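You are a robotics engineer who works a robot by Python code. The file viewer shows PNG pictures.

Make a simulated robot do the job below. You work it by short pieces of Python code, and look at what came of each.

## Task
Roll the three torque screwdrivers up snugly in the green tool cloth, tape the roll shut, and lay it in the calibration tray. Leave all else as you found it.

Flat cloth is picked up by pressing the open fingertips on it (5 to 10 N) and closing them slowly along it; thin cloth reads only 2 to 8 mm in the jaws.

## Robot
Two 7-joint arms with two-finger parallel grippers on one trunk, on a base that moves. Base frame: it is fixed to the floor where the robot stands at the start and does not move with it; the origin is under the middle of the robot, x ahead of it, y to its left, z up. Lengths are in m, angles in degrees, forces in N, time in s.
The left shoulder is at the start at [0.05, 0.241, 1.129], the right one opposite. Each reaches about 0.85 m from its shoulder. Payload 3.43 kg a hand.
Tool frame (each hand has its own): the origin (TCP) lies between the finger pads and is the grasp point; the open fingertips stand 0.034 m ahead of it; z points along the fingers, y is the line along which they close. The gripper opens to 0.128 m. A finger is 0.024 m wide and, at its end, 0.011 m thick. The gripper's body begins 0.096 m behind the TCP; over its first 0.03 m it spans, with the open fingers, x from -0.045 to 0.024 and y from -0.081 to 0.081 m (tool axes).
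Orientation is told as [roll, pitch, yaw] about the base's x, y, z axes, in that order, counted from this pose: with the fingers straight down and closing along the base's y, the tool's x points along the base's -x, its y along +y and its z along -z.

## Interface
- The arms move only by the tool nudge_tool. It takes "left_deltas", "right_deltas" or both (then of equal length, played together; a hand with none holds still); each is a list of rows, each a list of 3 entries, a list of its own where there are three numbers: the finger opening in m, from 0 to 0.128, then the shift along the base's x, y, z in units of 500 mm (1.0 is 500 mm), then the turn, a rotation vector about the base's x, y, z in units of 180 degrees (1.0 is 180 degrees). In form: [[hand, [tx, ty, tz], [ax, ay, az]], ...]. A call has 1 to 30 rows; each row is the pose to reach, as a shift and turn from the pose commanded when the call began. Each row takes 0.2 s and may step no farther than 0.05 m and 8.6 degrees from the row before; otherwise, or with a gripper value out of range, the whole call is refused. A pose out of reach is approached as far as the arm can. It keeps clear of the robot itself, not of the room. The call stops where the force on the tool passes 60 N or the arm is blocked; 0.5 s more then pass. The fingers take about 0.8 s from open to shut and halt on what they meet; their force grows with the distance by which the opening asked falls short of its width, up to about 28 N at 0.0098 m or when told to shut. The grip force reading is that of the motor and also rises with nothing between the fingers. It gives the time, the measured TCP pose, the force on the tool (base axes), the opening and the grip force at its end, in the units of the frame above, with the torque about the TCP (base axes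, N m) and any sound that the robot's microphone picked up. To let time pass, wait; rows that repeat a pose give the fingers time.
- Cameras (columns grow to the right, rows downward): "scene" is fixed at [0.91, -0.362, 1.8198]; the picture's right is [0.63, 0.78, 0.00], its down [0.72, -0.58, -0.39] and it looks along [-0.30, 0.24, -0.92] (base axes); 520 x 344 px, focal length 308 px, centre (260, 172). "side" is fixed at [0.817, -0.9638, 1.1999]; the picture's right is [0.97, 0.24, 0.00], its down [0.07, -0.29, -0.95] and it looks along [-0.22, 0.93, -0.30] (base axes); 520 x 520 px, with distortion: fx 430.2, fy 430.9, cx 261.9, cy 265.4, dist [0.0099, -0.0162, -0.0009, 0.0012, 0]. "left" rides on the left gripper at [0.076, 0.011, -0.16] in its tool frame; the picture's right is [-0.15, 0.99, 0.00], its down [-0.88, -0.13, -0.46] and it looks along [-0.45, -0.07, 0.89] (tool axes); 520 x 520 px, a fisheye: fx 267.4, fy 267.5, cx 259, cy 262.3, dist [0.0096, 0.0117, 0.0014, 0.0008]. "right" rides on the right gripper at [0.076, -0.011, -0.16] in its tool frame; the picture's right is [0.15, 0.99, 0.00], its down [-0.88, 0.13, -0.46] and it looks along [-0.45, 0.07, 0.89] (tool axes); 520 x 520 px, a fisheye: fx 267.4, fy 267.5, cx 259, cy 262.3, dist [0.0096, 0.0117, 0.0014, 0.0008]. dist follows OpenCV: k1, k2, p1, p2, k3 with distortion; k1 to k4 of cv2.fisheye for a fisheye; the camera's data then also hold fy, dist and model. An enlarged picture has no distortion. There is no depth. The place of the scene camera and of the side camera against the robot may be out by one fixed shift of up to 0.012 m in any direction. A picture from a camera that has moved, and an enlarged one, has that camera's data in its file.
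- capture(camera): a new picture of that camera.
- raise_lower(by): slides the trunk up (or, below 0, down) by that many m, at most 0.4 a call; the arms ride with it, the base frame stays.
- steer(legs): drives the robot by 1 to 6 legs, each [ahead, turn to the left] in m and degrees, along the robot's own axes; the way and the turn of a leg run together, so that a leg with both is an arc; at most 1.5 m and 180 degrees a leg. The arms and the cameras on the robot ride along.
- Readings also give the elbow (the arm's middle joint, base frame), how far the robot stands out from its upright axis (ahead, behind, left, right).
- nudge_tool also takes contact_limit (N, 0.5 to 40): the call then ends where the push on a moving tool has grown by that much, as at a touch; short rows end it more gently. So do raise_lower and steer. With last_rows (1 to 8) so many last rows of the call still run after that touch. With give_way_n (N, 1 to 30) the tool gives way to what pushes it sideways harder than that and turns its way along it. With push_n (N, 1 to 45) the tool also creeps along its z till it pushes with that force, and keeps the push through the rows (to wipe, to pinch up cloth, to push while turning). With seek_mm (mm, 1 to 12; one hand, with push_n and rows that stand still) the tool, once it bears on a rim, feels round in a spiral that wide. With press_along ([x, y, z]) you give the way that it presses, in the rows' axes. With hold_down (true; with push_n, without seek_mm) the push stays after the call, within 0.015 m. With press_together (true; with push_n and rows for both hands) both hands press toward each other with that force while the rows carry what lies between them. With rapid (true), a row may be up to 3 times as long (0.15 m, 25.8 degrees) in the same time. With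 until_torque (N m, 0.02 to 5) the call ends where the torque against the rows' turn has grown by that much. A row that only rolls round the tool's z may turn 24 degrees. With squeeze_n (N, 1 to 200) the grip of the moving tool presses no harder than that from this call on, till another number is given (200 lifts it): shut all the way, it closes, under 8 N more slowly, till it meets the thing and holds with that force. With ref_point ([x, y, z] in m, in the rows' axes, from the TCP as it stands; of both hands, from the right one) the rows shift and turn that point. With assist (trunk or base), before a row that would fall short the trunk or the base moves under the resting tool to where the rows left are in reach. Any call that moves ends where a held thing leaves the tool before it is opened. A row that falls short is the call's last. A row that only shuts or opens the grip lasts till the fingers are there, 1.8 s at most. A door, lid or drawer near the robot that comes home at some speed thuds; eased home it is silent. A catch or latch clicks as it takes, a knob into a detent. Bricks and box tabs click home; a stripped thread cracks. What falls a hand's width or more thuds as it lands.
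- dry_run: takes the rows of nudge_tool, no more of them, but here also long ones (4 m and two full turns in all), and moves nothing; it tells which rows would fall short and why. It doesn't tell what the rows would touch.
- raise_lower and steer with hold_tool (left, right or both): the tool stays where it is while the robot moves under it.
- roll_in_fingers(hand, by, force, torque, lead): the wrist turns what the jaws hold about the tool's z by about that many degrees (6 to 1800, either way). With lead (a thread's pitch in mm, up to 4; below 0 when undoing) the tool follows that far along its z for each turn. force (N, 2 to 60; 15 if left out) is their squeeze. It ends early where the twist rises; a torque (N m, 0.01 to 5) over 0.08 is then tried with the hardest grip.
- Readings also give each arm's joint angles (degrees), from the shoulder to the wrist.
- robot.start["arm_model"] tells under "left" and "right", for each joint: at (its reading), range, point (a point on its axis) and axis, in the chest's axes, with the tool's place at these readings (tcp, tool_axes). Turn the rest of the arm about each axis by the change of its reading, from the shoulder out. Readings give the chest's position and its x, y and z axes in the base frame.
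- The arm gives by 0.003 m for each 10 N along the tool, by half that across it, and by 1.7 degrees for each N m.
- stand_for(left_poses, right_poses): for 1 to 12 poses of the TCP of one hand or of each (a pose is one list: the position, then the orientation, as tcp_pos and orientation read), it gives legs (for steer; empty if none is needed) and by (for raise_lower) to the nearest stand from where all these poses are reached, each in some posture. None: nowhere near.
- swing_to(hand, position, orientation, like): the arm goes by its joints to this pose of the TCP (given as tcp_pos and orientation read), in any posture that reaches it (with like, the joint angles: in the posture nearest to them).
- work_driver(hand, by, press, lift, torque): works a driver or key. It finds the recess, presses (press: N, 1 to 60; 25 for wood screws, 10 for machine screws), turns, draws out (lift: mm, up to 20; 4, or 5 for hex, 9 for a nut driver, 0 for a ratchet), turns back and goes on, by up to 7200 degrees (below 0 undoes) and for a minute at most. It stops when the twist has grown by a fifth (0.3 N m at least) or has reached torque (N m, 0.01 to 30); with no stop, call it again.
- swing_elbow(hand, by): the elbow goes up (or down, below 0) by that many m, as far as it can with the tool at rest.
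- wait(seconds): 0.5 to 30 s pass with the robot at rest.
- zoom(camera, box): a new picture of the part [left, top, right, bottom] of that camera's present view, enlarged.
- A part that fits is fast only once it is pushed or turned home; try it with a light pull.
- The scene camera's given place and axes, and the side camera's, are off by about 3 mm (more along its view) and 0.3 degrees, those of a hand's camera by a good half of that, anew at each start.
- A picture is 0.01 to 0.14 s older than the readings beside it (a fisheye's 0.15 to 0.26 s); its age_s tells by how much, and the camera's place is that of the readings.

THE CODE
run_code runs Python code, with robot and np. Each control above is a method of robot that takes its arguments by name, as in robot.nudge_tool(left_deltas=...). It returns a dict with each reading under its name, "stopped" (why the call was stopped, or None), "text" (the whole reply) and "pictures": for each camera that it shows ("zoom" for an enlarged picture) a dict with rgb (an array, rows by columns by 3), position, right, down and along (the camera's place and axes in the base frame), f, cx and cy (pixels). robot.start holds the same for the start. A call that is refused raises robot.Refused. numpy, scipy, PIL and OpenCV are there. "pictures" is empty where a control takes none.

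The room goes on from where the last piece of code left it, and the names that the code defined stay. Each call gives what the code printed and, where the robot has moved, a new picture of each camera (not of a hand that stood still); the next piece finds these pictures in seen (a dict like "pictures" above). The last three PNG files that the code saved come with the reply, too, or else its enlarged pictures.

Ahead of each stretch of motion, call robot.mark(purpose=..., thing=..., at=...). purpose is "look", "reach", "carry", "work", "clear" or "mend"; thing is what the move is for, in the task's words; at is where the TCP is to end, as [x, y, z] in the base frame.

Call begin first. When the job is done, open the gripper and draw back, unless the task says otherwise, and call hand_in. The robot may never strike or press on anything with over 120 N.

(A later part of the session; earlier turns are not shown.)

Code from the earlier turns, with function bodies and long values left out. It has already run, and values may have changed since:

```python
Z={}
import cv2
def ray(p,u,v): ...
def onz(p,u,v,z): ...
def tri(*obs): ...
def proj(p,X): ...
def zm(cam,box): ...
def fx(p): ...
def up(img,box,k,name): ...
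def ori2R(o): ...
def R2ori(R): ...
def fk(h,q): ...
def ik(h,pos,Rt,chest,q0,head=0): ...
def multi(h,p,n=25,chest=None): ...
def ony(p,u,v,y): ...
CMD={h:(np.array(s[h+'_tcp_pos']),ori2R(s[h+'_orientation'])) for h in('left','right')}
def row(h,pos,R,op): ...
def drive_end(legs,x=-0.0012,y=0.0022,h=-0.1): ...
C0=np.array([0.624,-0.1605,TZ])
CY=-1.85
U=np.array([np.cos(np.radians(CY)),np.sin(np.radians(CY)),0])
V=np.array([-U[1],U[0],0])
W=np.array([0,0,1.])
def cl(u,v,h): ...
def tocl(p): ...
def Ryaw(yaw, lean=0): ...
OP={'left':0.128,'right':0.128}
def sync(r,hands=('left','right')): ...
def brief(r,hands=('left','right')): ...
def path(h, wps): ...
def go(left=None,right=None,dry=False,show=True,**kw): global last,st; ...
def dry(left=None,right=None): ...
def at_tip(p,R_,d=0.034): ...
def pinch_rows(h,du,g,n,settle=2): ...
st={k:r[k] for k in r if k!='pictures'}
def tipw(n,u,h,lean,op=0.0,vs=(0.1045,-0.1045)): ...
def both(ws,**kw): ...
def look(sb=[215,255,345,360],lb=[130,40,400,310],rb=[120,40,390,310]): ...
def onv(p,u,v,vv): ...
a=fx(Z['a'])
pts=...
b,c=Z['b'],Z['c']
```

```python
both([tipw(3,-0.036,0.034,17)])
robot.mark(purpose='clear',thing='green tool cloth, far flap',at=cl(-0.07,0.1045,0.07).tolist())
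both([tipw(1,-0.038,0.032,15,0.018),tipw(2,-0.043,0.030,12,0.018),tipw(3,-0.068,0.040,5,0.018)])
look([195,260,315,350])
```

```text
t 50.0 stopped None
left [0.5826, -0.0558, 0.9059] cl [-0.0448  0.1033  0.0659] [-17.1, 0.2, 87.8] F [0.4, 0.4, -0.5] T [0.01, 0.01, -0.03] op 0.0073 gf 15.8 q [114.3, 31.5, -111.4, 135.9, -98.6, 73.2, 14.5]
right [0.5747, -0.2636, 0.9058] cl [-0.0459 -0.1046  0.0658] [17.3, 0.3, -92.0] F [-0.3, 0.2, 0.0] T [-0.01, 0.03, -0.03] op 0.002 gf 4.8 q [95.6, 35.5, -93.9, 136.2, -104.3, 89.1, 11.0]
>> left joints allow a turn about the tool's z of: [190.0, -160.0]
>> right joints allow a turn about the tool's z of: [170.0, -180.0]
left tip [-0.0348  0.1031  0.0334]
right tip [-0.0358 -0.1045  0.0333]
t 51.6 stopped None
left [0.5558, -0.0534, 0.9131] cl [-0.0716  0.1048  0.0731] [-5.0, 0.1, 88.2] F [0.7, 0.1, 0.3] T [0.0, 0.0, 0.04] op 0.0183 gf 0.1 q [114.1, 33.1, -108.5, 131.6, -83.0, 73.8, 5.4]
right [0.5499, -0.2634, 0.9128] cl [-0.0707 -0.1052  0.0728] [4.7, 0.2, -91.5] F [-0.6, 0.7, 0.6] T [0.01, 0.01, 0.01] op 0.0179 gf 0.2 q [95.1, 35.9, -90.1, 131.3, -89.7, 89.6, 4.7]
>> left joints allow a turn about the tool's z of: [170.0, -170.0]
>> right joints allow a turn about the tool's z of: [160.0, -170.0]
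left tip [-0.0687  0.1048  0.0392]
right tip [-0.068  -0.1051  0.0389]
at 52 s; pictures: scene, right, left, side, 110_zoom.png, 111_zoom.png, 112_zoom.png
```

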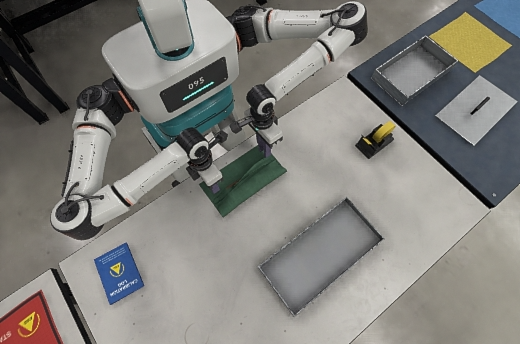

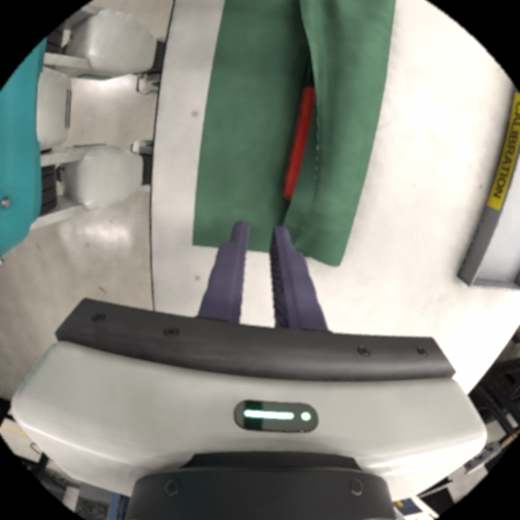

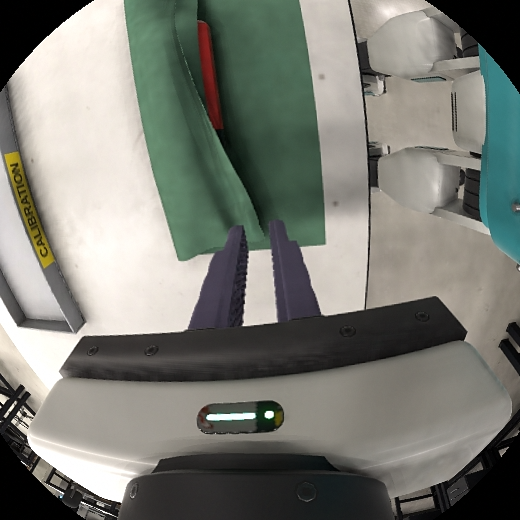

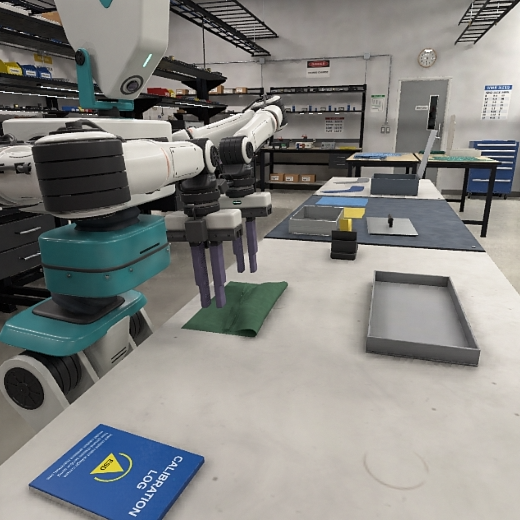

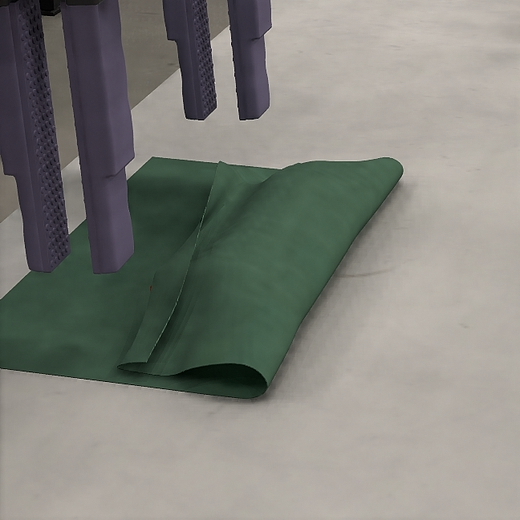

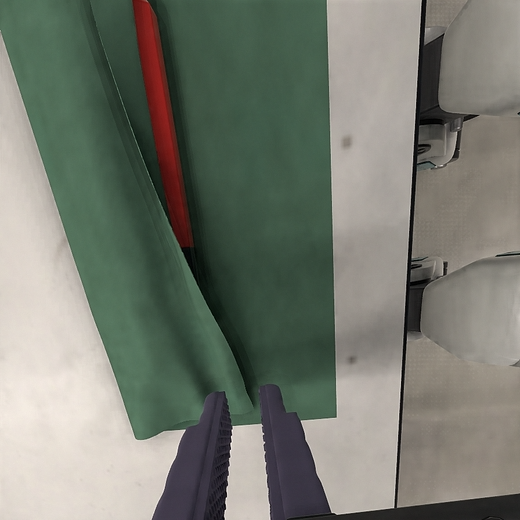

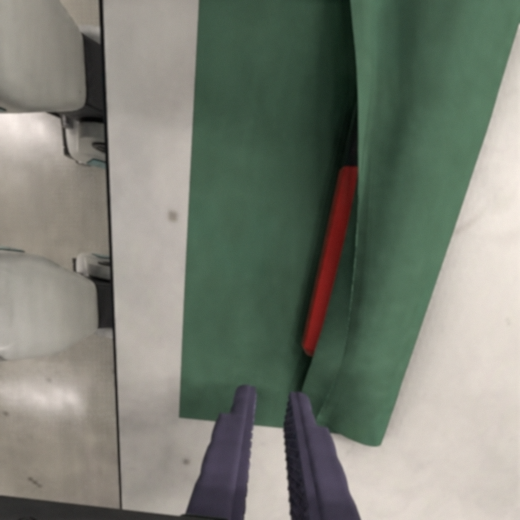

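```python
a=fx(Z['a']);b=Z['b'];c=Z['c']
prof=np.array([onv(a,u,v,-0.134) for u,v in [(0,368),(120,384),(245,398),(262,394),(268,384),(258,369),(235,363),(200,367),(160,375),(130,371),(118,367),(130,362),(148,361)]])
print(prof[:,[0,2]],np.cumsum(np.linalg.norm(np.diff(prof,axis=0),axis=1)))
def curve_match(p1,pts1,p2,pts2):
    pts2=np.array(pts2,float);t=np.linspace(0,len(pts2)-1,300)
    dense=np.c_[np.interp(t,range(len(pts2)),pts2[:,0]),np.interp(t,range(len(pts2)),pts2[:,1])]
    out=[]
    for u,v in pts1:
        best=min((tri((p1,u,v),(p2,*q)) for q in dense[::3]),key=lambda x:x[1][0]+x[1][1])
        out.append(np.r_[tocl(best[0]),best[1][0]])
    return np.array(out)
side_edge=[(148,361),(165,328),(178,298),(190,262),(203,215),(220,162)]
print(curve_match(b,[(95,25),(118,100),(150,180),(190,265),(222,335),(248,400)],a,side_edge))
print('left-end bulge',onv(a,403,168,0.134),onv(a,385,157,0.134),onv(a,298,163,0.134),onv(a,220,162,0.134))
print('far outline',[tocl(onz(b,u,v,.855)) for u,v in ((2,40),(40,165),(90,310),(135,437))])
print('red',tocl(onz(b,190,245,.855)),tocl(onz(b,155,15,.855)),tocl(onz(c,304,345,.855)))
Z['d']=zm('scene',[205,145,300,225])
```

```text
[[-0.0919 -0.0001]
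 [-0.0381 -0.0004]
 [ 0.0161  0.0006]
 [ 0.0233  0.0033]
 [ 0.0259  0.0082]
 [ 0.0217  0.0143]
 [ 0.012   0.0157]
 [-0.003   0.012 ]
 [-0.0204  0.0061]
 [-0.0335  0.0062]
 [-0.0387  0.0073]
 [-0.0334  0.0103]
 [-0.0255  0.0118]] [0.0538 0.108  0.1158 0.1212 0.1286 0.1385 0.1539 0.1722 0.1853 0.1907
 0.1968 0.2049]
[[-0.0297 -0.0639  0.0292  0.0001]
 [-0.0338 -0.0382  0.0347  0.0001]
 [-0.0399 -0.0091  0.0344  0.0001]
 [-0.0494  0.0279  0.0268  0.0002]
 [-0.0588  0.0663  0.0221  0.0001]
 [-0.0692  0.1112  0.0092  0.0029]]
left-end bulge [0.024 0.134 0.007] [0.014  0.134  0.0123] [-0.0345  0.134   0.0042] [-0.0791  0.134   0.0005]
far outline [array([ 0.0191, -0.0736,  0.015 ]), array([ 0.0205, -0.028 ,  0.015 ]), array([0.0191, 0.0429, 0.015 ]), array([0.0164, 0.1292, 0.015 ])]
red [-0.0486  0.0184  0.015 ] [-0.0523 -0.0686  0.015 ] [-0.0499 -0.0713  0.015 ]
at 52 s; pictures: 114_zoom.png
```

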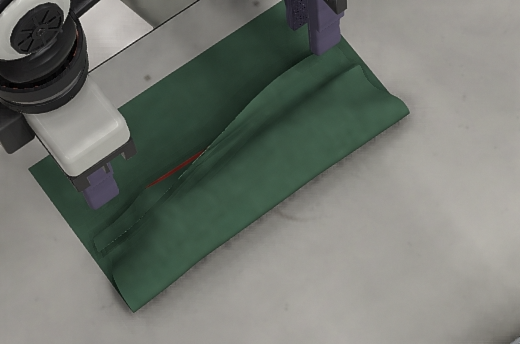

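```python
from scipy import ndimage as ndi
def projN(p,X):
    X=X-p['position'];x,y,z=X@p['right'],X@p['down'],X@p['along']
    return p['cx']+p['f']*x/z,p['cy']+p.get('fy',p['f'])*y/z
def ortho(p,h,ur,vr,res=0.0005,ch=1):
    uu,vv=np.meshgrid(np.arange(ur[0],ur[1],res),np.arange(vr[0],vr[1],res))
    X=C0+uu[...,None]*U+vv[...,None]*V+h*W
    px,py=projN(p,X)
    return cv2.remap(p['rgb'].astype(np.float32),px.astype(np.float32),py.astype(np.float32),cv2.INTER_LINEAR)
def zoom_at(cam,pt,half):
    p=robot.capture(camera=cam)['pictures'][cam]
    if cam in('scene','side'): p=fx(p)
    u,v=proj(p,pt);H,Wd=p['rgb'].shape[:2]
    box=[max(0,u-half),max(0,v-half),min(Wd,u+half),min(H,v+half)]
    z=zm(cam,box)
    return fx(z) if cam in('scene','side') else z
zl=zoom_at('left',cl(-0.015,-0.01,0.025),70);zr=zoom_at('right',cl(-0.015,-0.01,0.025),70);zs=zoom_at('side',cl(-0.015,-0.04,0.025),45)
def hp(im): g=im[...,1]; return ndi.gaussian_filter(g,2)-ndi.gaussian_filter(g,10)
for ur in ((-0.03,-0.01),(-0.015,0.005),(-0.09,-0.065)):
    sc=[]
    hs=np.arange(-0.004,0.052,0.001)
    for h in hs:
        A_,B_=hp(ortho(zl,h,ur,(-0.045,0.02))),hp(ortho(zr,h,ur,(-0.045,0.02)))
        A_-=A_.mean(0);B_-=B_.mean(0)
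        sc.append(np.corrcoef(A_.ravel(),B_.ravel())[0,1])
    sc=np.array(sc);print(ur,hs[sc.argmax()].round(3),sc.max().round(2))
```

```text
(-0.03, -0.01) 0.028 0.66
(-0.015, 0.005) 0.028 0.75
(-0.09, -0.065) -0.004 0.07
at 52 s; pictures: 116_zoom.png, 118_zoom.png, 120_zoom.png
```

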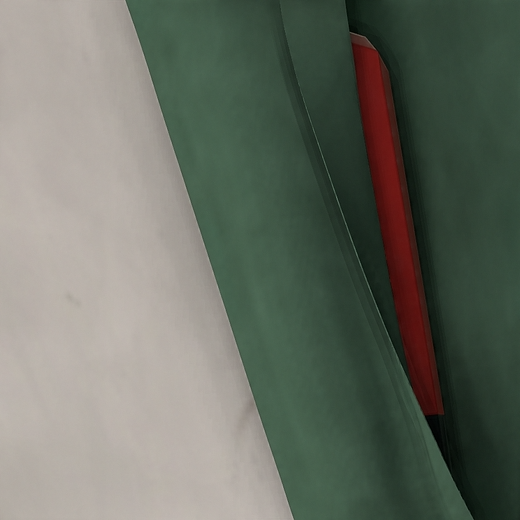

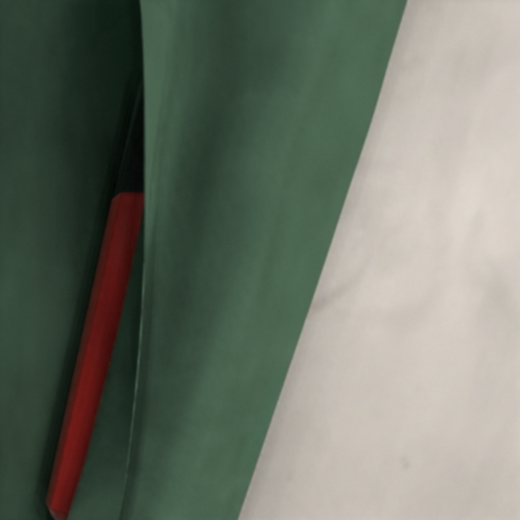

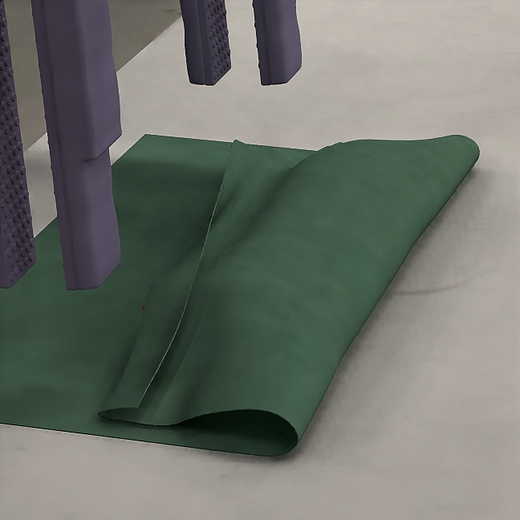

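```python
def tw(h,n,u,v,hh,lean=0,op=0.0,yaw=None):
    R_=Ryaw(((90 if h=='left' else -90) if yaw is None else yaw)+CY,lean)
    return (n,at_tip(cl(u,v,hh),R_),R_,op)
def tip(h): return tocl(CMD[h][0]+CMD[h][1][:,2]*0.034)
robot.mark(purpose='work',thing='green tool cloth, smooth the inner hem down',at=cl(-0.066,-0.04,0.042).tolist())
r=go(left=[tw('left',4,-0.085,0.175,0.045,0,0.028)],right=[tw('right',1,-0.064,-0.102,0.044,4,0.0),tw('right',4,-0.022,-0.055,0.047,0),tw('right',2,-0.013,-0.042,0.033,0)]);sync(st);print(tip('right'))
look([195,260,315,350],rb=[170,130,350,310])
```

```text
t 53.4 stopped None
left [0.5453, 0.0175, 0.919] cl [-0.0844  0.1754  0.079 ] [0.0, -0.2, 88.3] F [-0.7, -0.8, 0.8] T [-0.01, -0.02, 0.0] op 0.0279 gf 0.2 q [115.2, 49.3, -109.8, 135.7, -78.8, 78.5, -7.1]
right [0.6103, -0.2014, 0.9076] cl [-0.0124 -0.0413  0.0676] [0.1, -0.3, -92.0] F [0.4, -0.5, -0.6] T [0.02, -0.04, -0.02] op 0.0001 gf 21.2 q [93.3, 22.0, -90.2, 108.8, -86.9, 90.3, -3.4]
>> left joints allow a turn about the tool's z of: [160.0, -180.0]
>> right joints allow a turn about the tool's z of: [210.0, -160.0]
[-0.0123 -0.0415  0.0336]
at 54 s; pictures: scene, right, left, side, 122_zoom.png, 123_zoom.png, 124_zoom.png
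```

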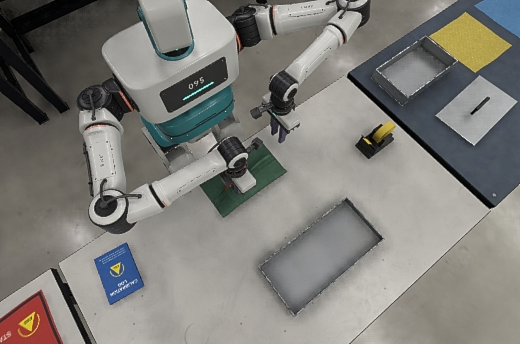

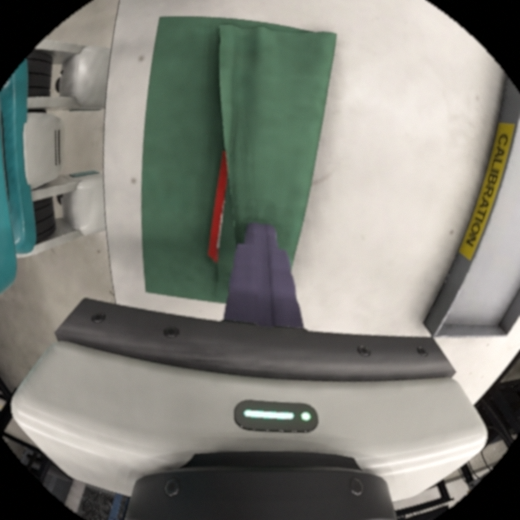

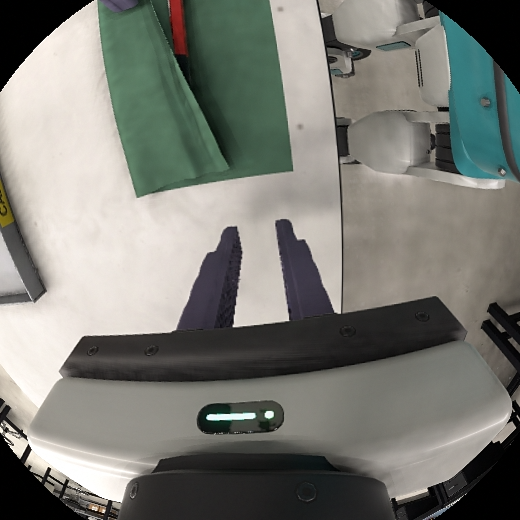

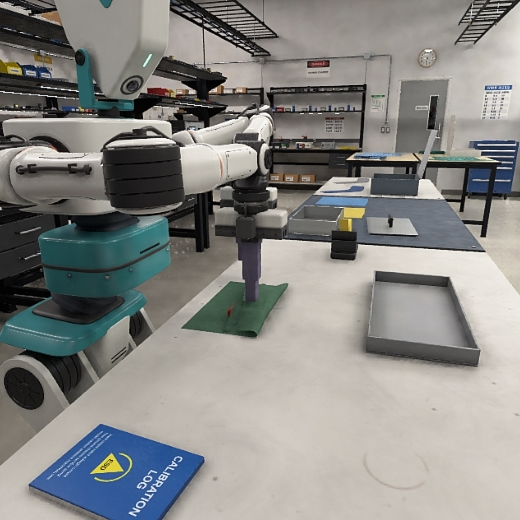

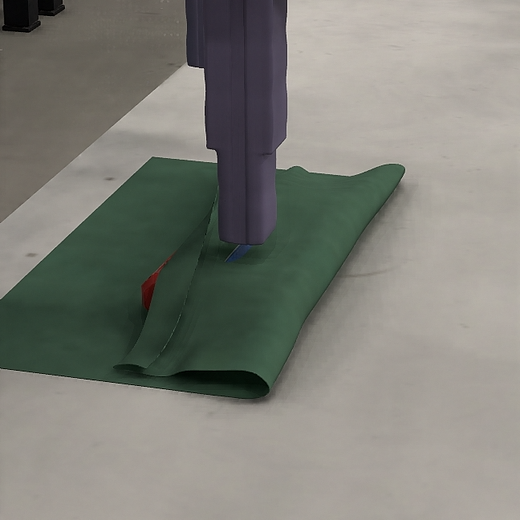

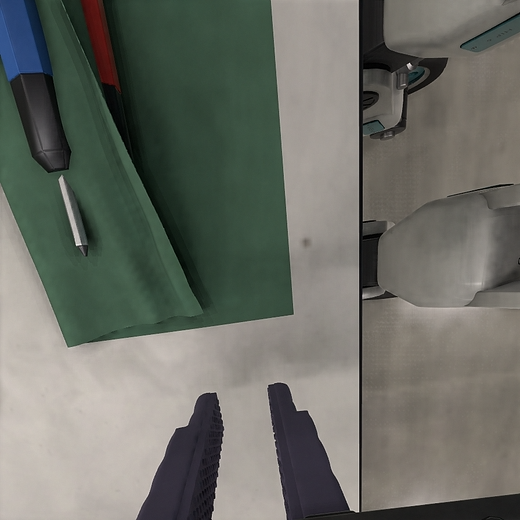

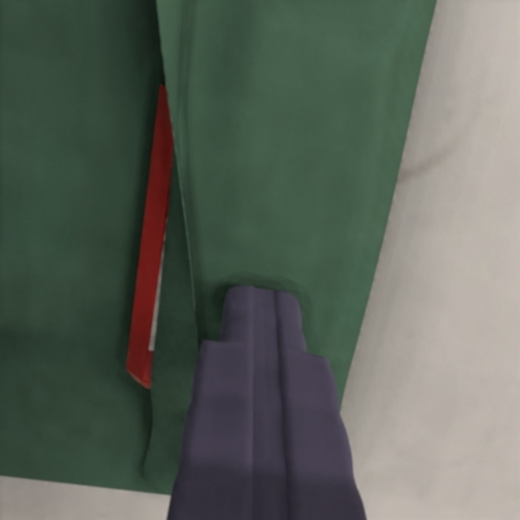

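```python
b=Z['b']
for h in (0.853,0.874): print(tocl(onz(b,85,257,h)),tocl(onz(b,30,75,h)))
print(b['age_s'],b['position'],seen['left']['position'])
look([195,260,315,350],lb=[100,0,330,230],rb=[160,10,380,310])
```

```text
[-0.0076  0.0854  0.013 ] [-0.0084  0.0095  0.013 ]
[-0.0159  0.0866  0.034 ] [-0.0166  0.0178  0.034 ]
0.256 [ 0.5307 -0.0587  1.078 ] [ 0.5307 -0.0587  1.078 ]
at 54 s; pictures: 126_zoom.png, 127_zoom.png, 128_zoom.png
```

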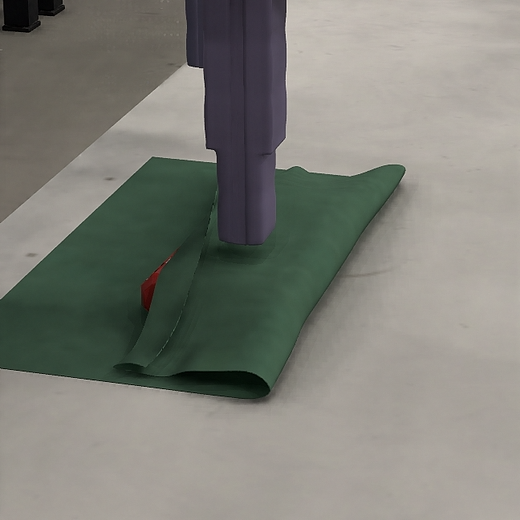

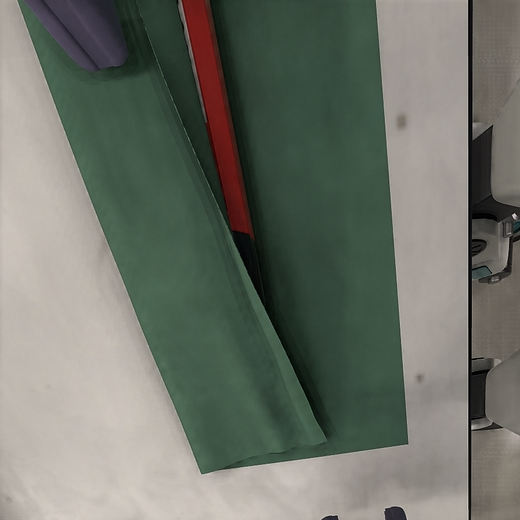

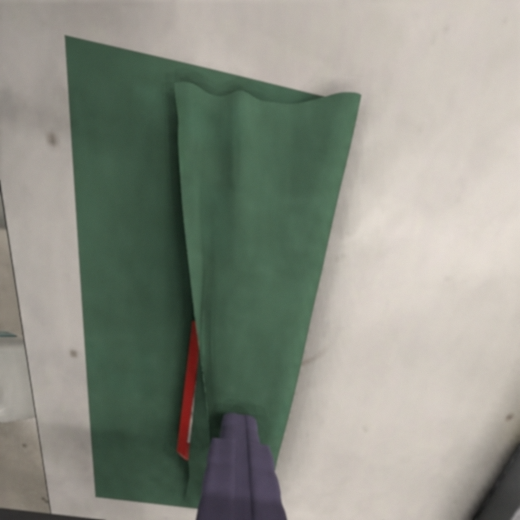

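```python
a=fx(Z['a']);b=Z['b'];c=Z['c']
print('red side',tocl(onz(b,250,232,.855)),tocl(onz(b,211,5,.855)),tocl(onz(c,178,450,.855)),tocl(onz(c,192,322,.855)))
print('far outline',[tocl(onz(b,u,v,.855)) for u,v in ((20,10),(80,165),(140,315),(200,470))])
print('far outline R',[tocl(onz(c,u,v,.855)) for u,v in ((281,450),(305,345),(335,215),(360,95))])
print('red butt',onv(a,150,293,-0.077),onv(a,141,287,-0.077))
print(curve_match(b,[(140,10),(165,80),(200,160),(240,250),(285,345),(325,440)],a,[(148,371),(165,345),(183,310),(197,265),(210,225),(217,190)]))
print('near corners',tocl(onz(b,408,444,.841)),tocl(onz(c,96,496,.841)),tocl(onz(c,65,35,.841)),'flap corner',tocl(onz(b,326,443,.844)),tocl(onz(c,175,83,.844)))
zl=zoom_at('left',cl(-0.015,0.01,0.025),60);zr=zoom_at('right',cl(-0.015,0.01,0.025),70)
for ur in ((-0.03,-0.015),(-0.015,0.0),(-0.002,0.012)):
    sc=[];hs=np.arange(0.01,0.052,0.001)
    for h in hs:
        A_,B_=hp(ortho(zl,h,ur,(-0.015,0.035))),hp(ortho(zr,h,ur,(-0.015,0.035)))
        A_-=A_.mean(0);B_-=B_.mean(0)
        sc.append(np.corrcoef(A_.ravel(),B_.ravel())[0,1])
    sc=np.array(sc);print(ur,hs[sc.argmax()].round(3),sc.max().round(2))
```

```text
red side [-0.0498  0.019   0.015 ] [-0.0548 -0.05    0.015 ] [-0.053  -0.0725  0.015 ] [-0.0496  0.0177  0.015 ]
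far outline [array([ 0.0235, -0.06  ,  0.015 ]), array([ 0.0229, -0.0153,  0.015 ]), array([0.0209, 0.0433, 0.015 ]), array([0.0195, 0.1291, 0.015 ])]
far outline R [array([ 0.0241, -0.0613,  0.015 ]), array([0.0237, 0.0147, 0.015 ]), array([0.0234, 0.0827, 0.015 ]), array([0.022 , 0.1291, 0.015 ])]
red butt [-0.0448 -0.077   0.0156] [-0.0489 -0.077   0.018 ]
[[-0.0299 -0.0435  0.029   0.    ]
 [-0.0332 -0.0237  0.0323  0.    ]
 [-0.0388 -0.0006  0.0319  0.    ]
 [-0.046   0.0281  0.0254  0.001 ]
 [-0.0568  0.0669  0.0104  0.0027]
 [-0.0706  0.1226 -0.0104  0.0066]]
near corners [-0.1222  0.1347  0.001 ] [-0.1228 -0.1344  0.001 ] [-0.1217  0.134   0.001 ] flap corner [-0.0665  0.1256  0.004 ] [-0.068   0.1245  0.004 ]
(-0.03, -0.015) 0.039 0.27
(-0.015, 0.0) 0.02 0.53
(-0.002, 0.012) 0.015 0.54
at 54 s; pictures: 130_zoom.png, 132_zoom.png
```

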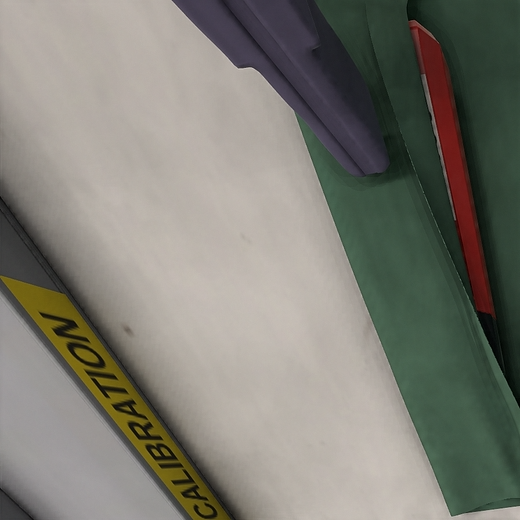

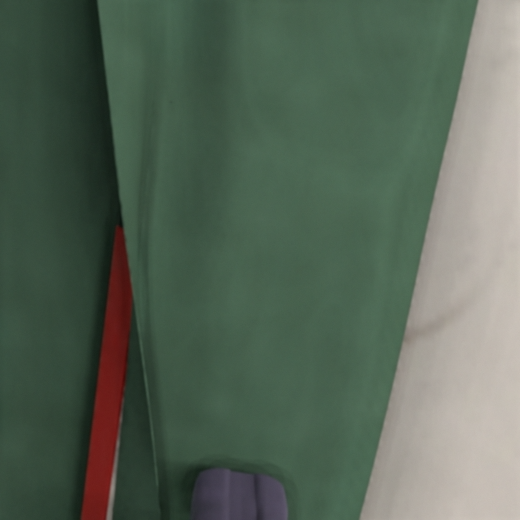

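```python
r=go(right=[tw('right',1,-0.015,-0.039,0.0292),tw('right',3,-0.040,-0.036,0.0286),tw('right',2,-0.058,-0.036,0.0284),tw('right',2,-0.067,-0.036,0.022),tw('right',2,-0.070,-0.036,0.008)],contact_limit=3);sync(st);print(tip('right'))
look([195,260,315,350],lb=[100,0,330,230],rb=[170,60,410,300])
```

```text
t 57.1 stopped None
right [0.5514, -0.1958, 0.8814] cl [-0.0714 -0.0376  0.0414] [-0.2, 0.0, -91.9] F [-0.8, -0.3, -0.6] T [0.02, 0.02, -0.01] op 0.0001 gf 21.7 q [91.2, 21.5, -93.0, 119.7, -90.0, 87.2, 7.9]
>> right joints allow a turn about the tool's z of: [160.0, -180.0]
[-0.0715 -0.0376  0.0074]
at 57 s; pictures: scene, right, side, 134_zoom.png, 135_zoom.png, 136_zoom.png
```

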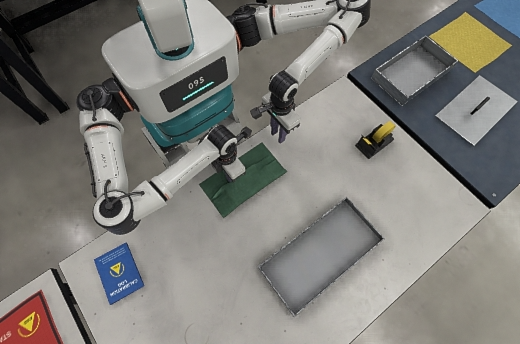

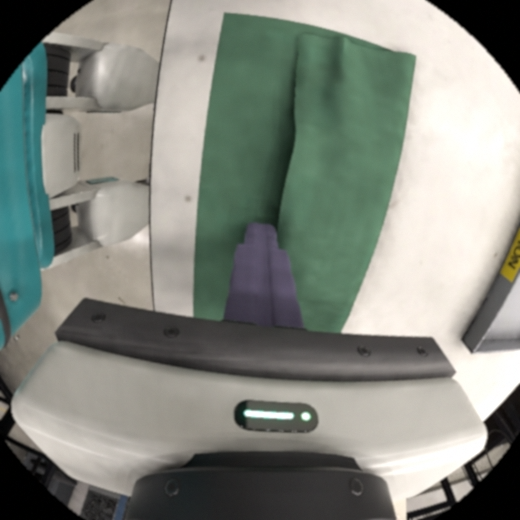

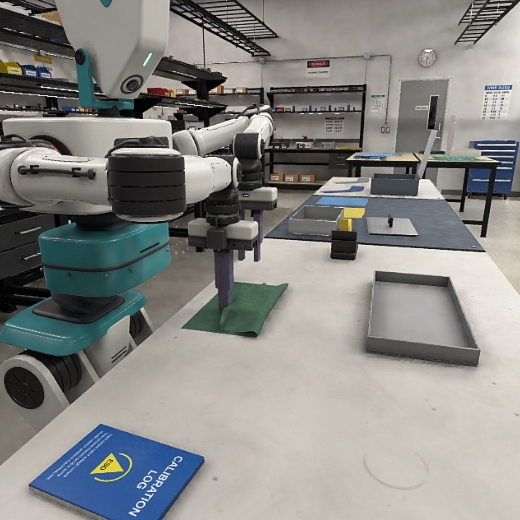

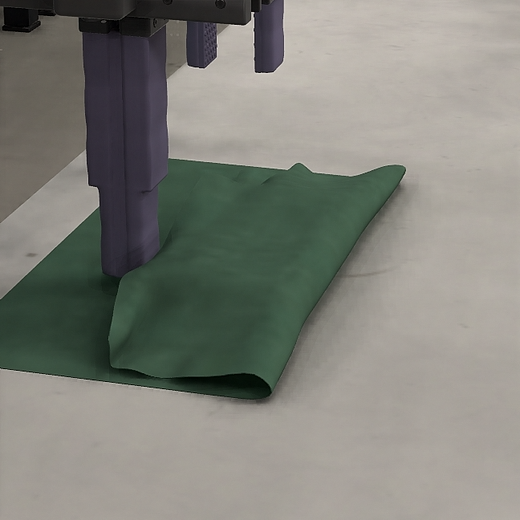

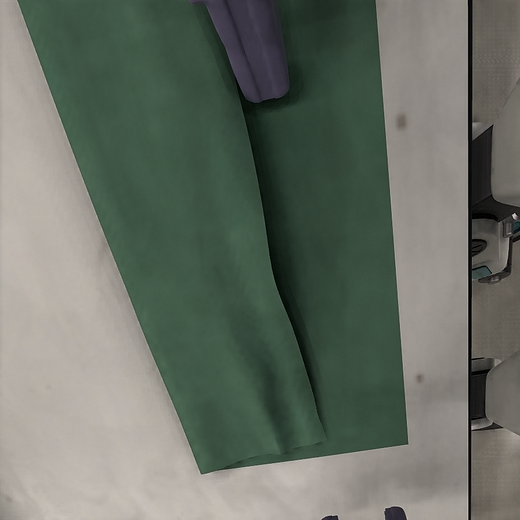

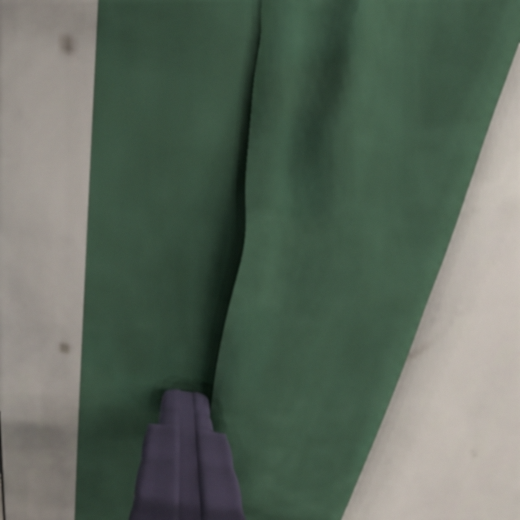

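```python
G=0.030;UC=-0.1225+0.008+G/2
robot.mark(purpose='reach',thing='green tool cloth, near edge',at=cl(UC,-0.105,0.035).tolist())
r=go(right=[tw('right',1,-0.081,-0.042,0.012,0,0.0),tw('right',2,-0.096,-0.080,0.018,0,G),tw('right',3,UC,-0.105,0.008,0,G)],left=[tw('left',1,-0.086,0.172,0.044,0,G),tw('left',2,-0.094,0.145,0.030,0,G),tw('left',3,UC,0.105,0.008,0,G)]);sync(st);print(tip('left'),tip('right'))
look([160,260,300,350],lb=[170,130,350,310],rb=[170,130,350,310])
```

```text
t 58.8 stopped None
left [0.5276, -0.0532, 0.8838] cl [-0.0998  0.1041  0.0438] [0.0, -0.3, 88.3] F [-0.1, 0.7, 0.2] T [-0.02, -0.01, -0.01] op 0.0304 gf 0.1 q [109.9, 31.9, -110.7, 133.2, -84.0, 71.7, 7.8]
right [0.5201, -0.2616, 0.8838] cl [-0.1006 -0.1044  0.0438] [0.2, 0.1, -92.0] F [-0.5, -0.4, 0.6] T [-0.03, -0.02, 0.03] op 0.03 gf 0.1 q [91.6, 35.4, -93.0, 133.4, -90.7, 87.5, 7.8]
>> left joints allow a turn about the tool's z of: [180.0, -190.0]
>> right joints allow a turn about the tool's z of: [160.0, -180.0]
[-0.0998  0.1043  0.0098] [-0.1005 -0.1043  0.0098]
at 59 s; pictures: scene, right, left, side, 139_zoom.png, 140_zoom.png, 141_zoom.png
```

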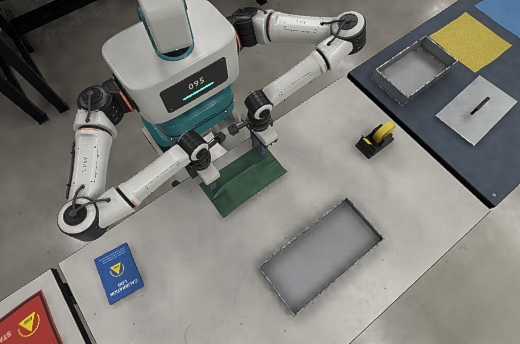

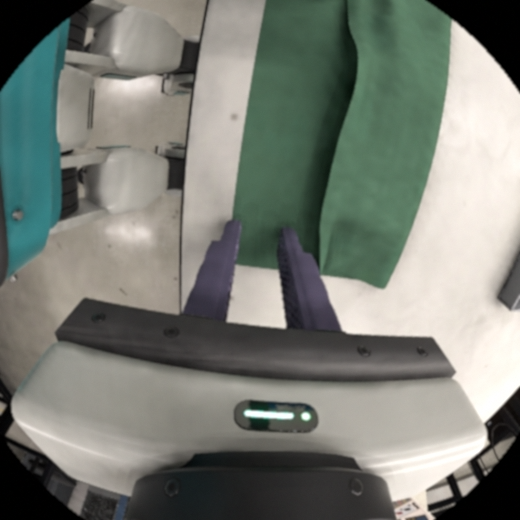

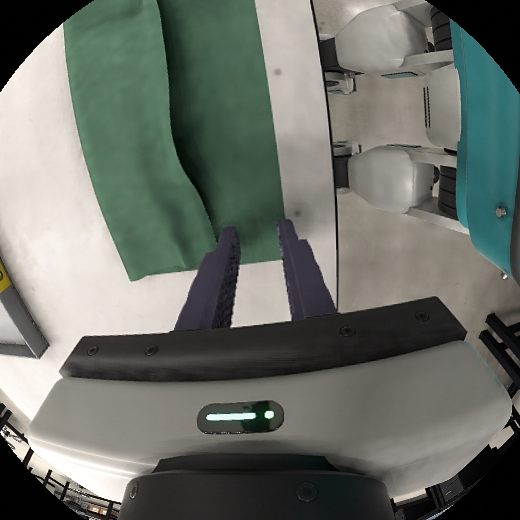

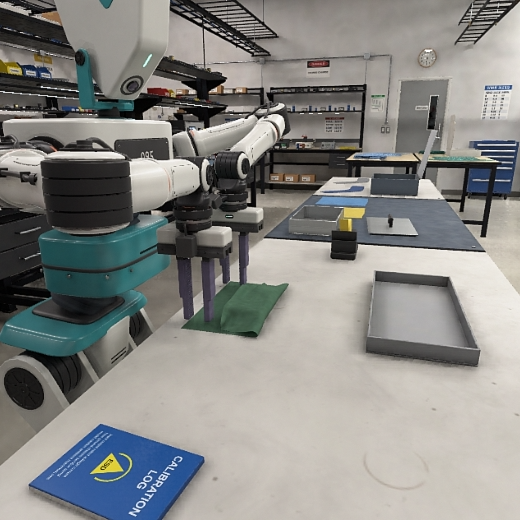

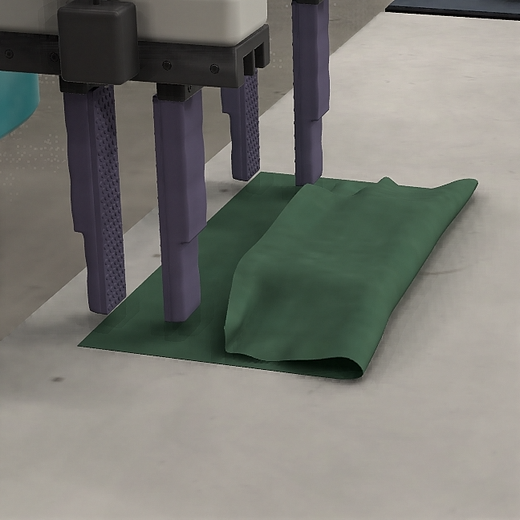

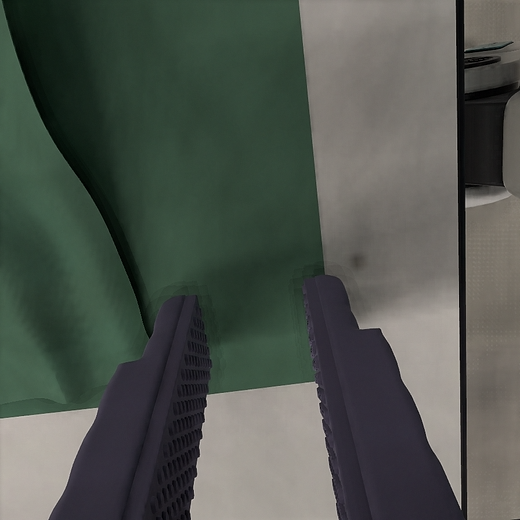

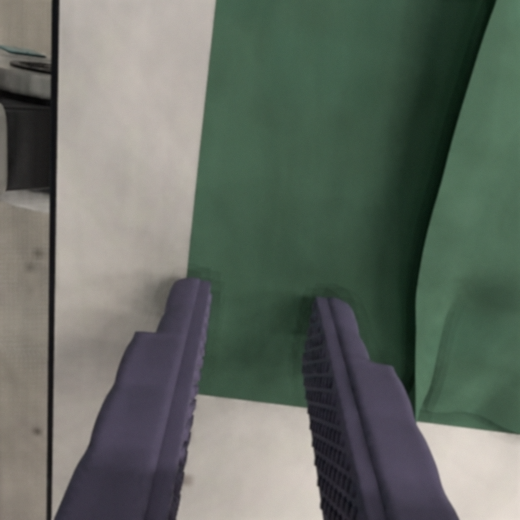

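```python
print(tocl(onz(Z['b'],148,330,.845)),tocl(onz(Z['b'],324,270,.841)),tocl(onz(Z['c'],189,272,.841)))
r=go(left=[tw('left',3,UC-0.001,0.105,0.0015,0,G)],right=[tw('right',3,UC-0.0005,-0.105,0.0015,0,G)],contact_limit=4);sync(st)
robot.mark(purpose='work',thing='green tool cloth, near edge',at=cl(UC+0.011,0.105,0.035).tolist())
r=robot.nudge_tool(left_deltas=pinch_rows('left',0.012,G,8,4),right_deltas=pinch_rows('right',0.012,G,8,4),push_n=7)
OP['left']=OP['right']=0.0;last=r;st={k:r[k] for k in r if k!='pictures'};sync(st);brief(r)
look([160,260,300,350],lb=[170,100,350,280],rb=[170,100,350,280])
```

```text
[-0.0656  0.1053  0.005 ] [-0.1218  0.0952  0.001 ] [-0.1221 -0.0931  0.001 ]
t 60.2 stopped stopped in row 3 (left hand): the force on the tool changed by as much as was asked; the commanded pose now lies on the row's line, as far along as the tool got
left [0.5277, -0.0504, 0.8736] cl [-0.0998  0.1069  0.0336] [-0.2, 0.5, 88.3] F [1.4, -1.2, 0.9] T [0.02, -0.02, 0.02] op 0.0304 gf 0.2 q [108.9, 32.7, -111.6, 133.7, -86.0, 70.6, 7.8]
right [0.5207, -0.2619, 0.8752] cl [-0.1    -0.1047  0.0352] [0.2, -0.2, -91.6] F [0.8, -0.5, 0.5] T [-0.01, 0.02, 0.01] op 0.03 gf 0.1 q [90.7, 35.4, -93.9, 133.0, -92.1, 87.2, 7.1]
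>> left joints allow a turn about the tool's z of: [180.0, -160.0]
>> right joints allow a turn about the tool's z of: [160.0, -180.0]
>> stopped in row 3 (left hand): the force on the tool changed by as much as was asked; the commanded pose now lies on the row's line, as far along as the tool got
t 63.8 stopped None
left [0.5352, -0.0524, 0.8754] cl [-0.0922  0.1052  0.0354] [0.2, 0.2, 87.9] F [-3.4, 0.2, 4.5] T [0.03, 0.08, 0.02] op 0.007 gf 17.6 q [108.5, 32.5, -111.4, 131.5, -85.2, 71.2, 5.3]
right [0.5308, -0.2623, 0.8754] cl [-0.0899 -0.1048  0.0354] [-0.4, 0.0, -91.5] F [-5.4, 0.3, 7.6] T [0.0, 0.11, -0.04] op 0.0017 gf 13.0 q [90.4, 35.6, -93.7, 130.6, -91.5, 87.1, 4.4]
>> left joints allow a turn about the tool's z of: [170.0, -190.0]
>> right joints allow a turn about the tool's z of: [170.0, -170.0]
at 64 s; pictures: scene, right, left, side, 145_zoom.png, 146_zoom.png, 147_zoom.png
```

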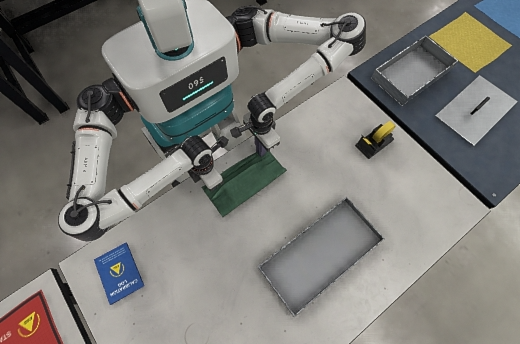

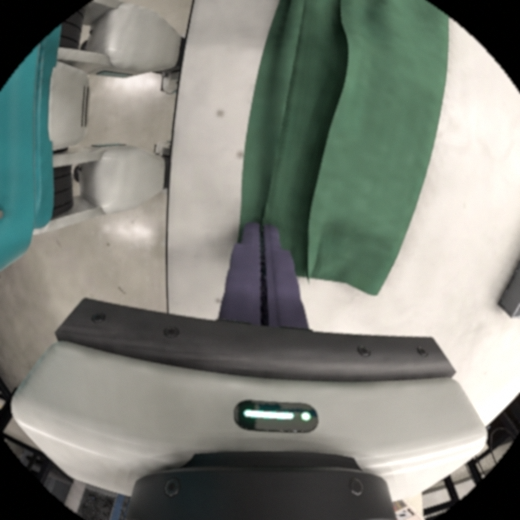

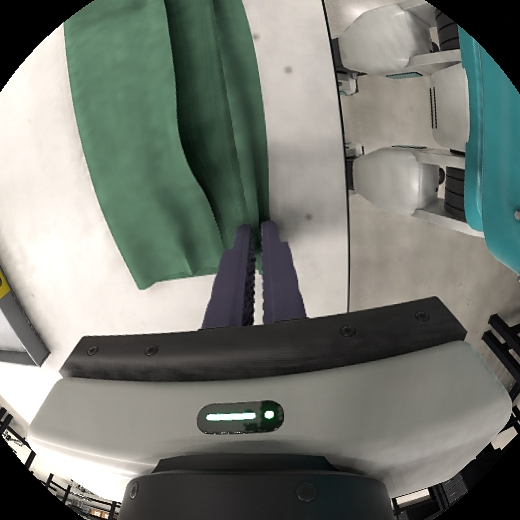

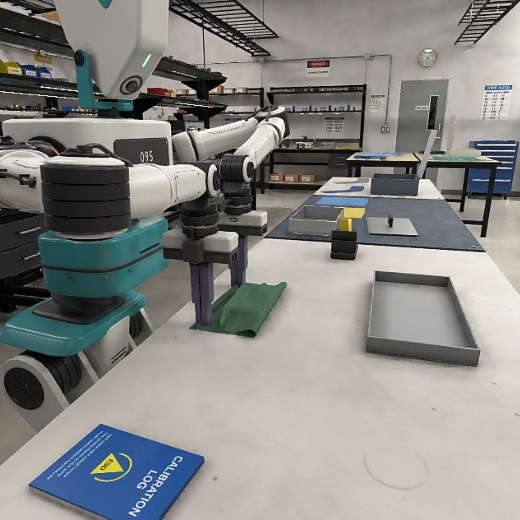

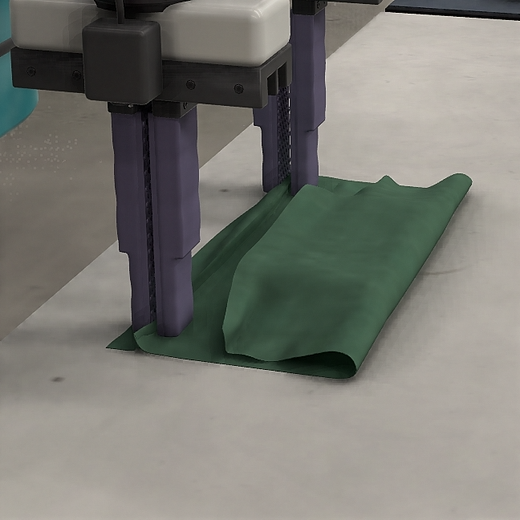

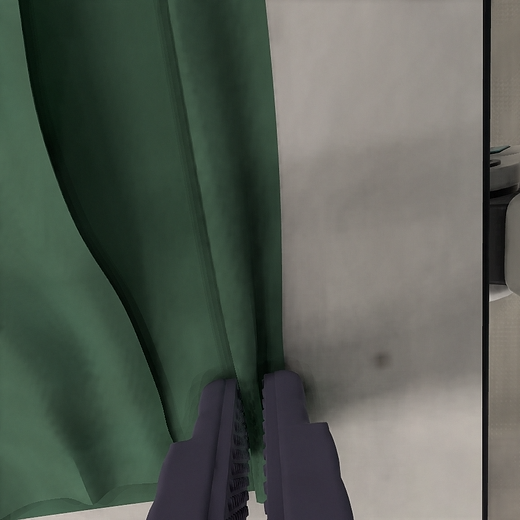

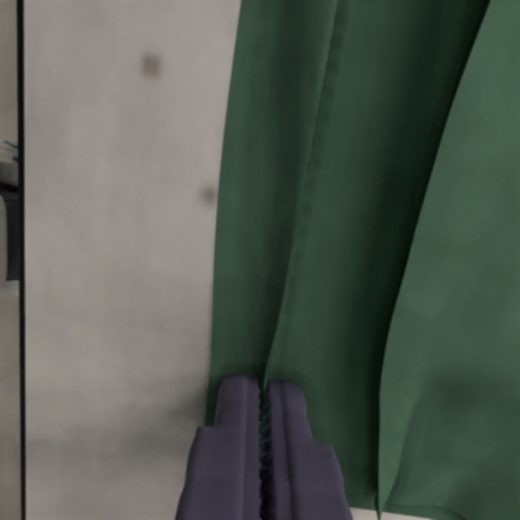

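```python
robot.mark(purpose='work',thing='green tool cloth, outer flap over the bundle',at=cl(0.0,0.105,0.065).tolist())
vs=(0.1052,-0.1052)
both([tipw(2,-0.087,0.019,-2,vs=vs),tipw(2,-0.072,0.037,-6,vs=vs),tipw(3,-0.050,0.046,-12,vs=vs),tipw(3,-0.024,0.039,-18,vs=vs)])
look([190,260,310,350],lb=[150,40,400,290],rb=[130,40,380,290])
```

```text
t 66.2 stopped None
left [0.6171, -0.0534, 0.9081] cl [-0.0104  0.1068  0.0681] [17.6, -0.1, 88.4] F [0.9, -1.6, 0.0] T [-0.01, 0.03, 0.01] op 0.007 gf 17.4 q [103.5, 28.8, -105.8, 99.3, -63.3, 85.9, -23.7]
right [0.6078, -0.2665, 0.908] cl [-0.0128 -0.1065  0.068 ] [-17.6, 0.2, -92.0] F [-0.7, 1.2, 0.2] T [0.04, -0.02, -0.01] op 0.0017 gf 12.9 q [90.2, 30.1, -88.9, 99.4, -73.0, 97.1, -19.7]
>> left joints allow a turn about the tool's z of: [150.0, -220.0]
>> right joints allow a turn about the tool's z of: [220.0, -150.0]
left tip [-0.0206  0.1068  0.0357]
right tip [-0.023  -0.1063  0.0356]
at 66 s; pictures: scene, right, left, side, 150_zoom.png, 151_zoom.png, 152_zoom.png
```

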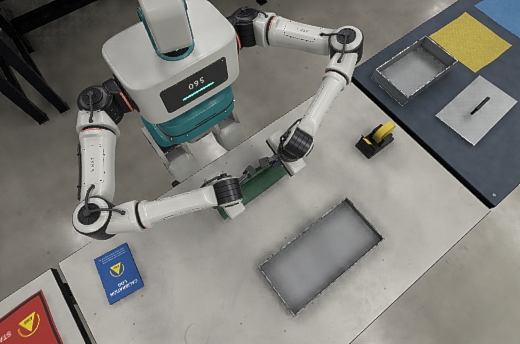

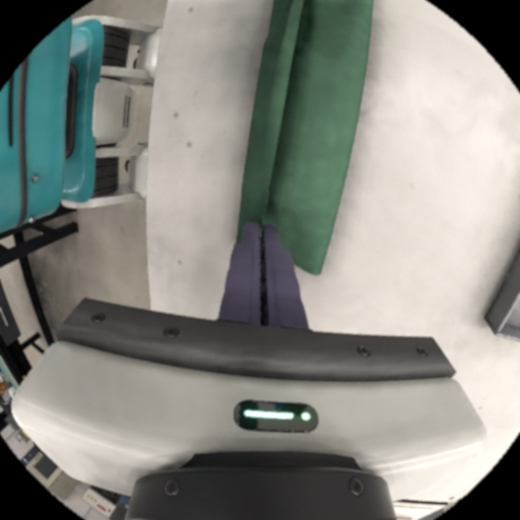

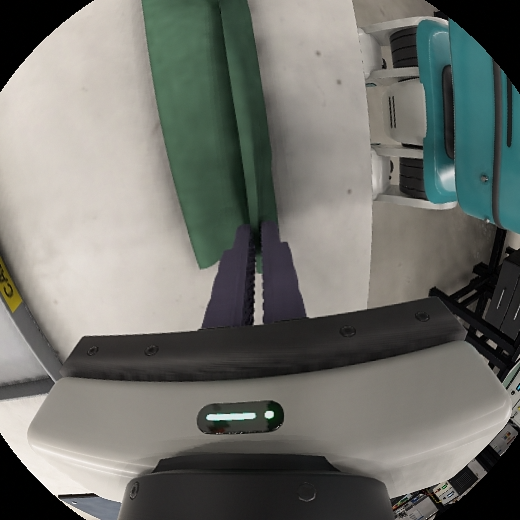

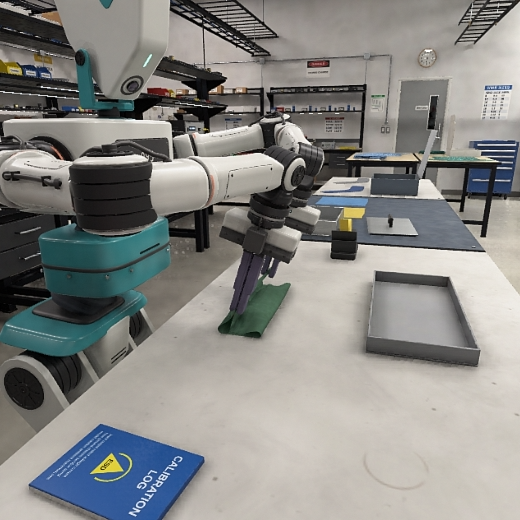

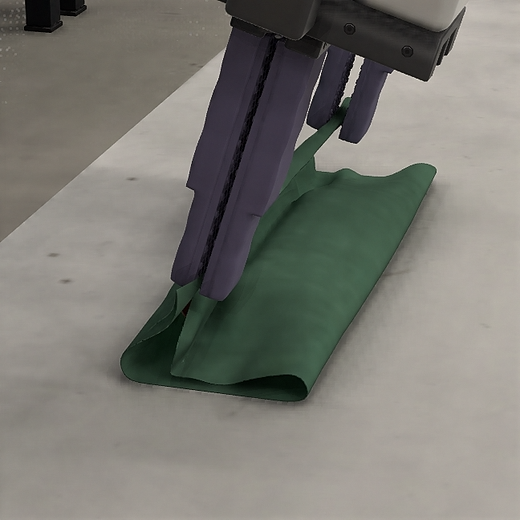

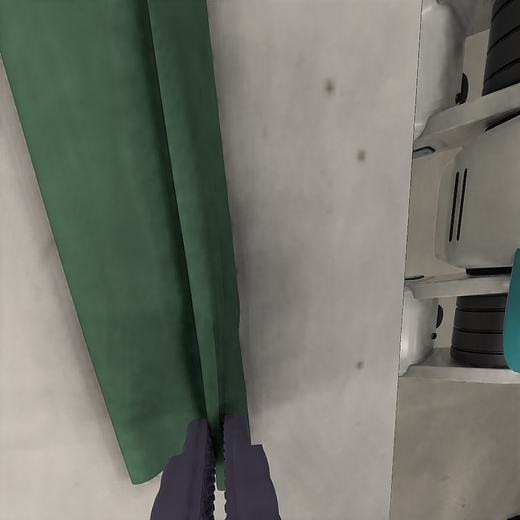

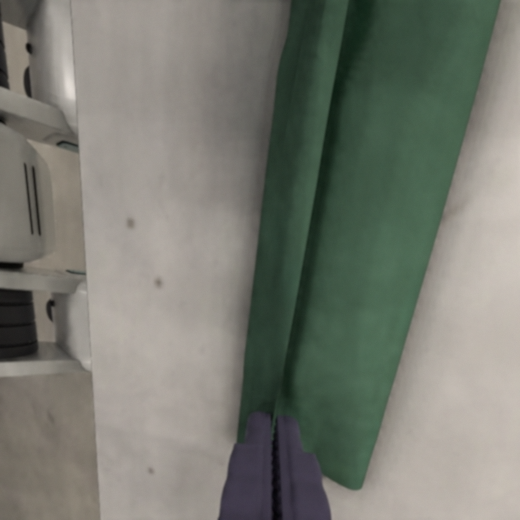

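```python
a=fx(Z['a']);b=Z['b'];c=Z['c']
print('far L',[tocl(onz(b,u,v,.853))[:2] for u,v in ((2,60),(35,175),(80,320),(133,483))])
print('far R',[tocl(onz(c,u,v,.853))[:2] for u,v in ((498,5),(445,205),(400,355),(361,487))])
print('near L',[tocl(onz(b,u,v,.86))[:2] for u,v in ((207,5),(220,140),(235,265),(246,410))])
print('near R',[tocl(onz(c,u,v,.86))[:2] for u,v in ((291,5),(273,120),(255,260),(240,420))])
print('ridge',[tocl(onz(b,u,v,.875))[:2] for u,v in ((148,5),(168,140),(190,290))])
print(np.array([onv(a,u,v,-0.134) for u,v in [(305,395),(200,390),(130,380),(121,365),(135,340),(175,295),(172,372)]])[:,[0,2]])
```

```text
far L [array([ 0.0344, -0.0527]), array([ 0.0345, -0.0177]), array([0.0332, 0.0391]), array([0.0299, 0.1299])]
far R [array([0.0305, 0.0685]), array([0.0322, 0.008 ]), array([ 0.0315, -0.0555]), array([ 0.031 , -0.1323])]
near L [array([-0.0459, -0.0633]), array([-0.045 , -0.0221]), array([-0.0455,  0.0264]), array([-0.0424,  0.1002])]
near R [array([-0.0451,  0.0647]), array([-0.047 ,  0.0298]), array([-0.048, -0.024]), array([-0.0461, -0.1073])]
ridge [array([-0.019 , -0.0566]), array([-0.0184, -0.0197]), array([-0.0175,  0.0337])]
[[ 0.0322  0.004 ]
 [-0.0127  0.0003]
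 [-0.0433  0.0007]
 [-0.0471  0.0071]
 [-0.0405  0.0193]
 [-0.0226  0.0416]
 [-0.0247  0.0068]]
at 66 s; pictures: none, as the robot has not moved
```

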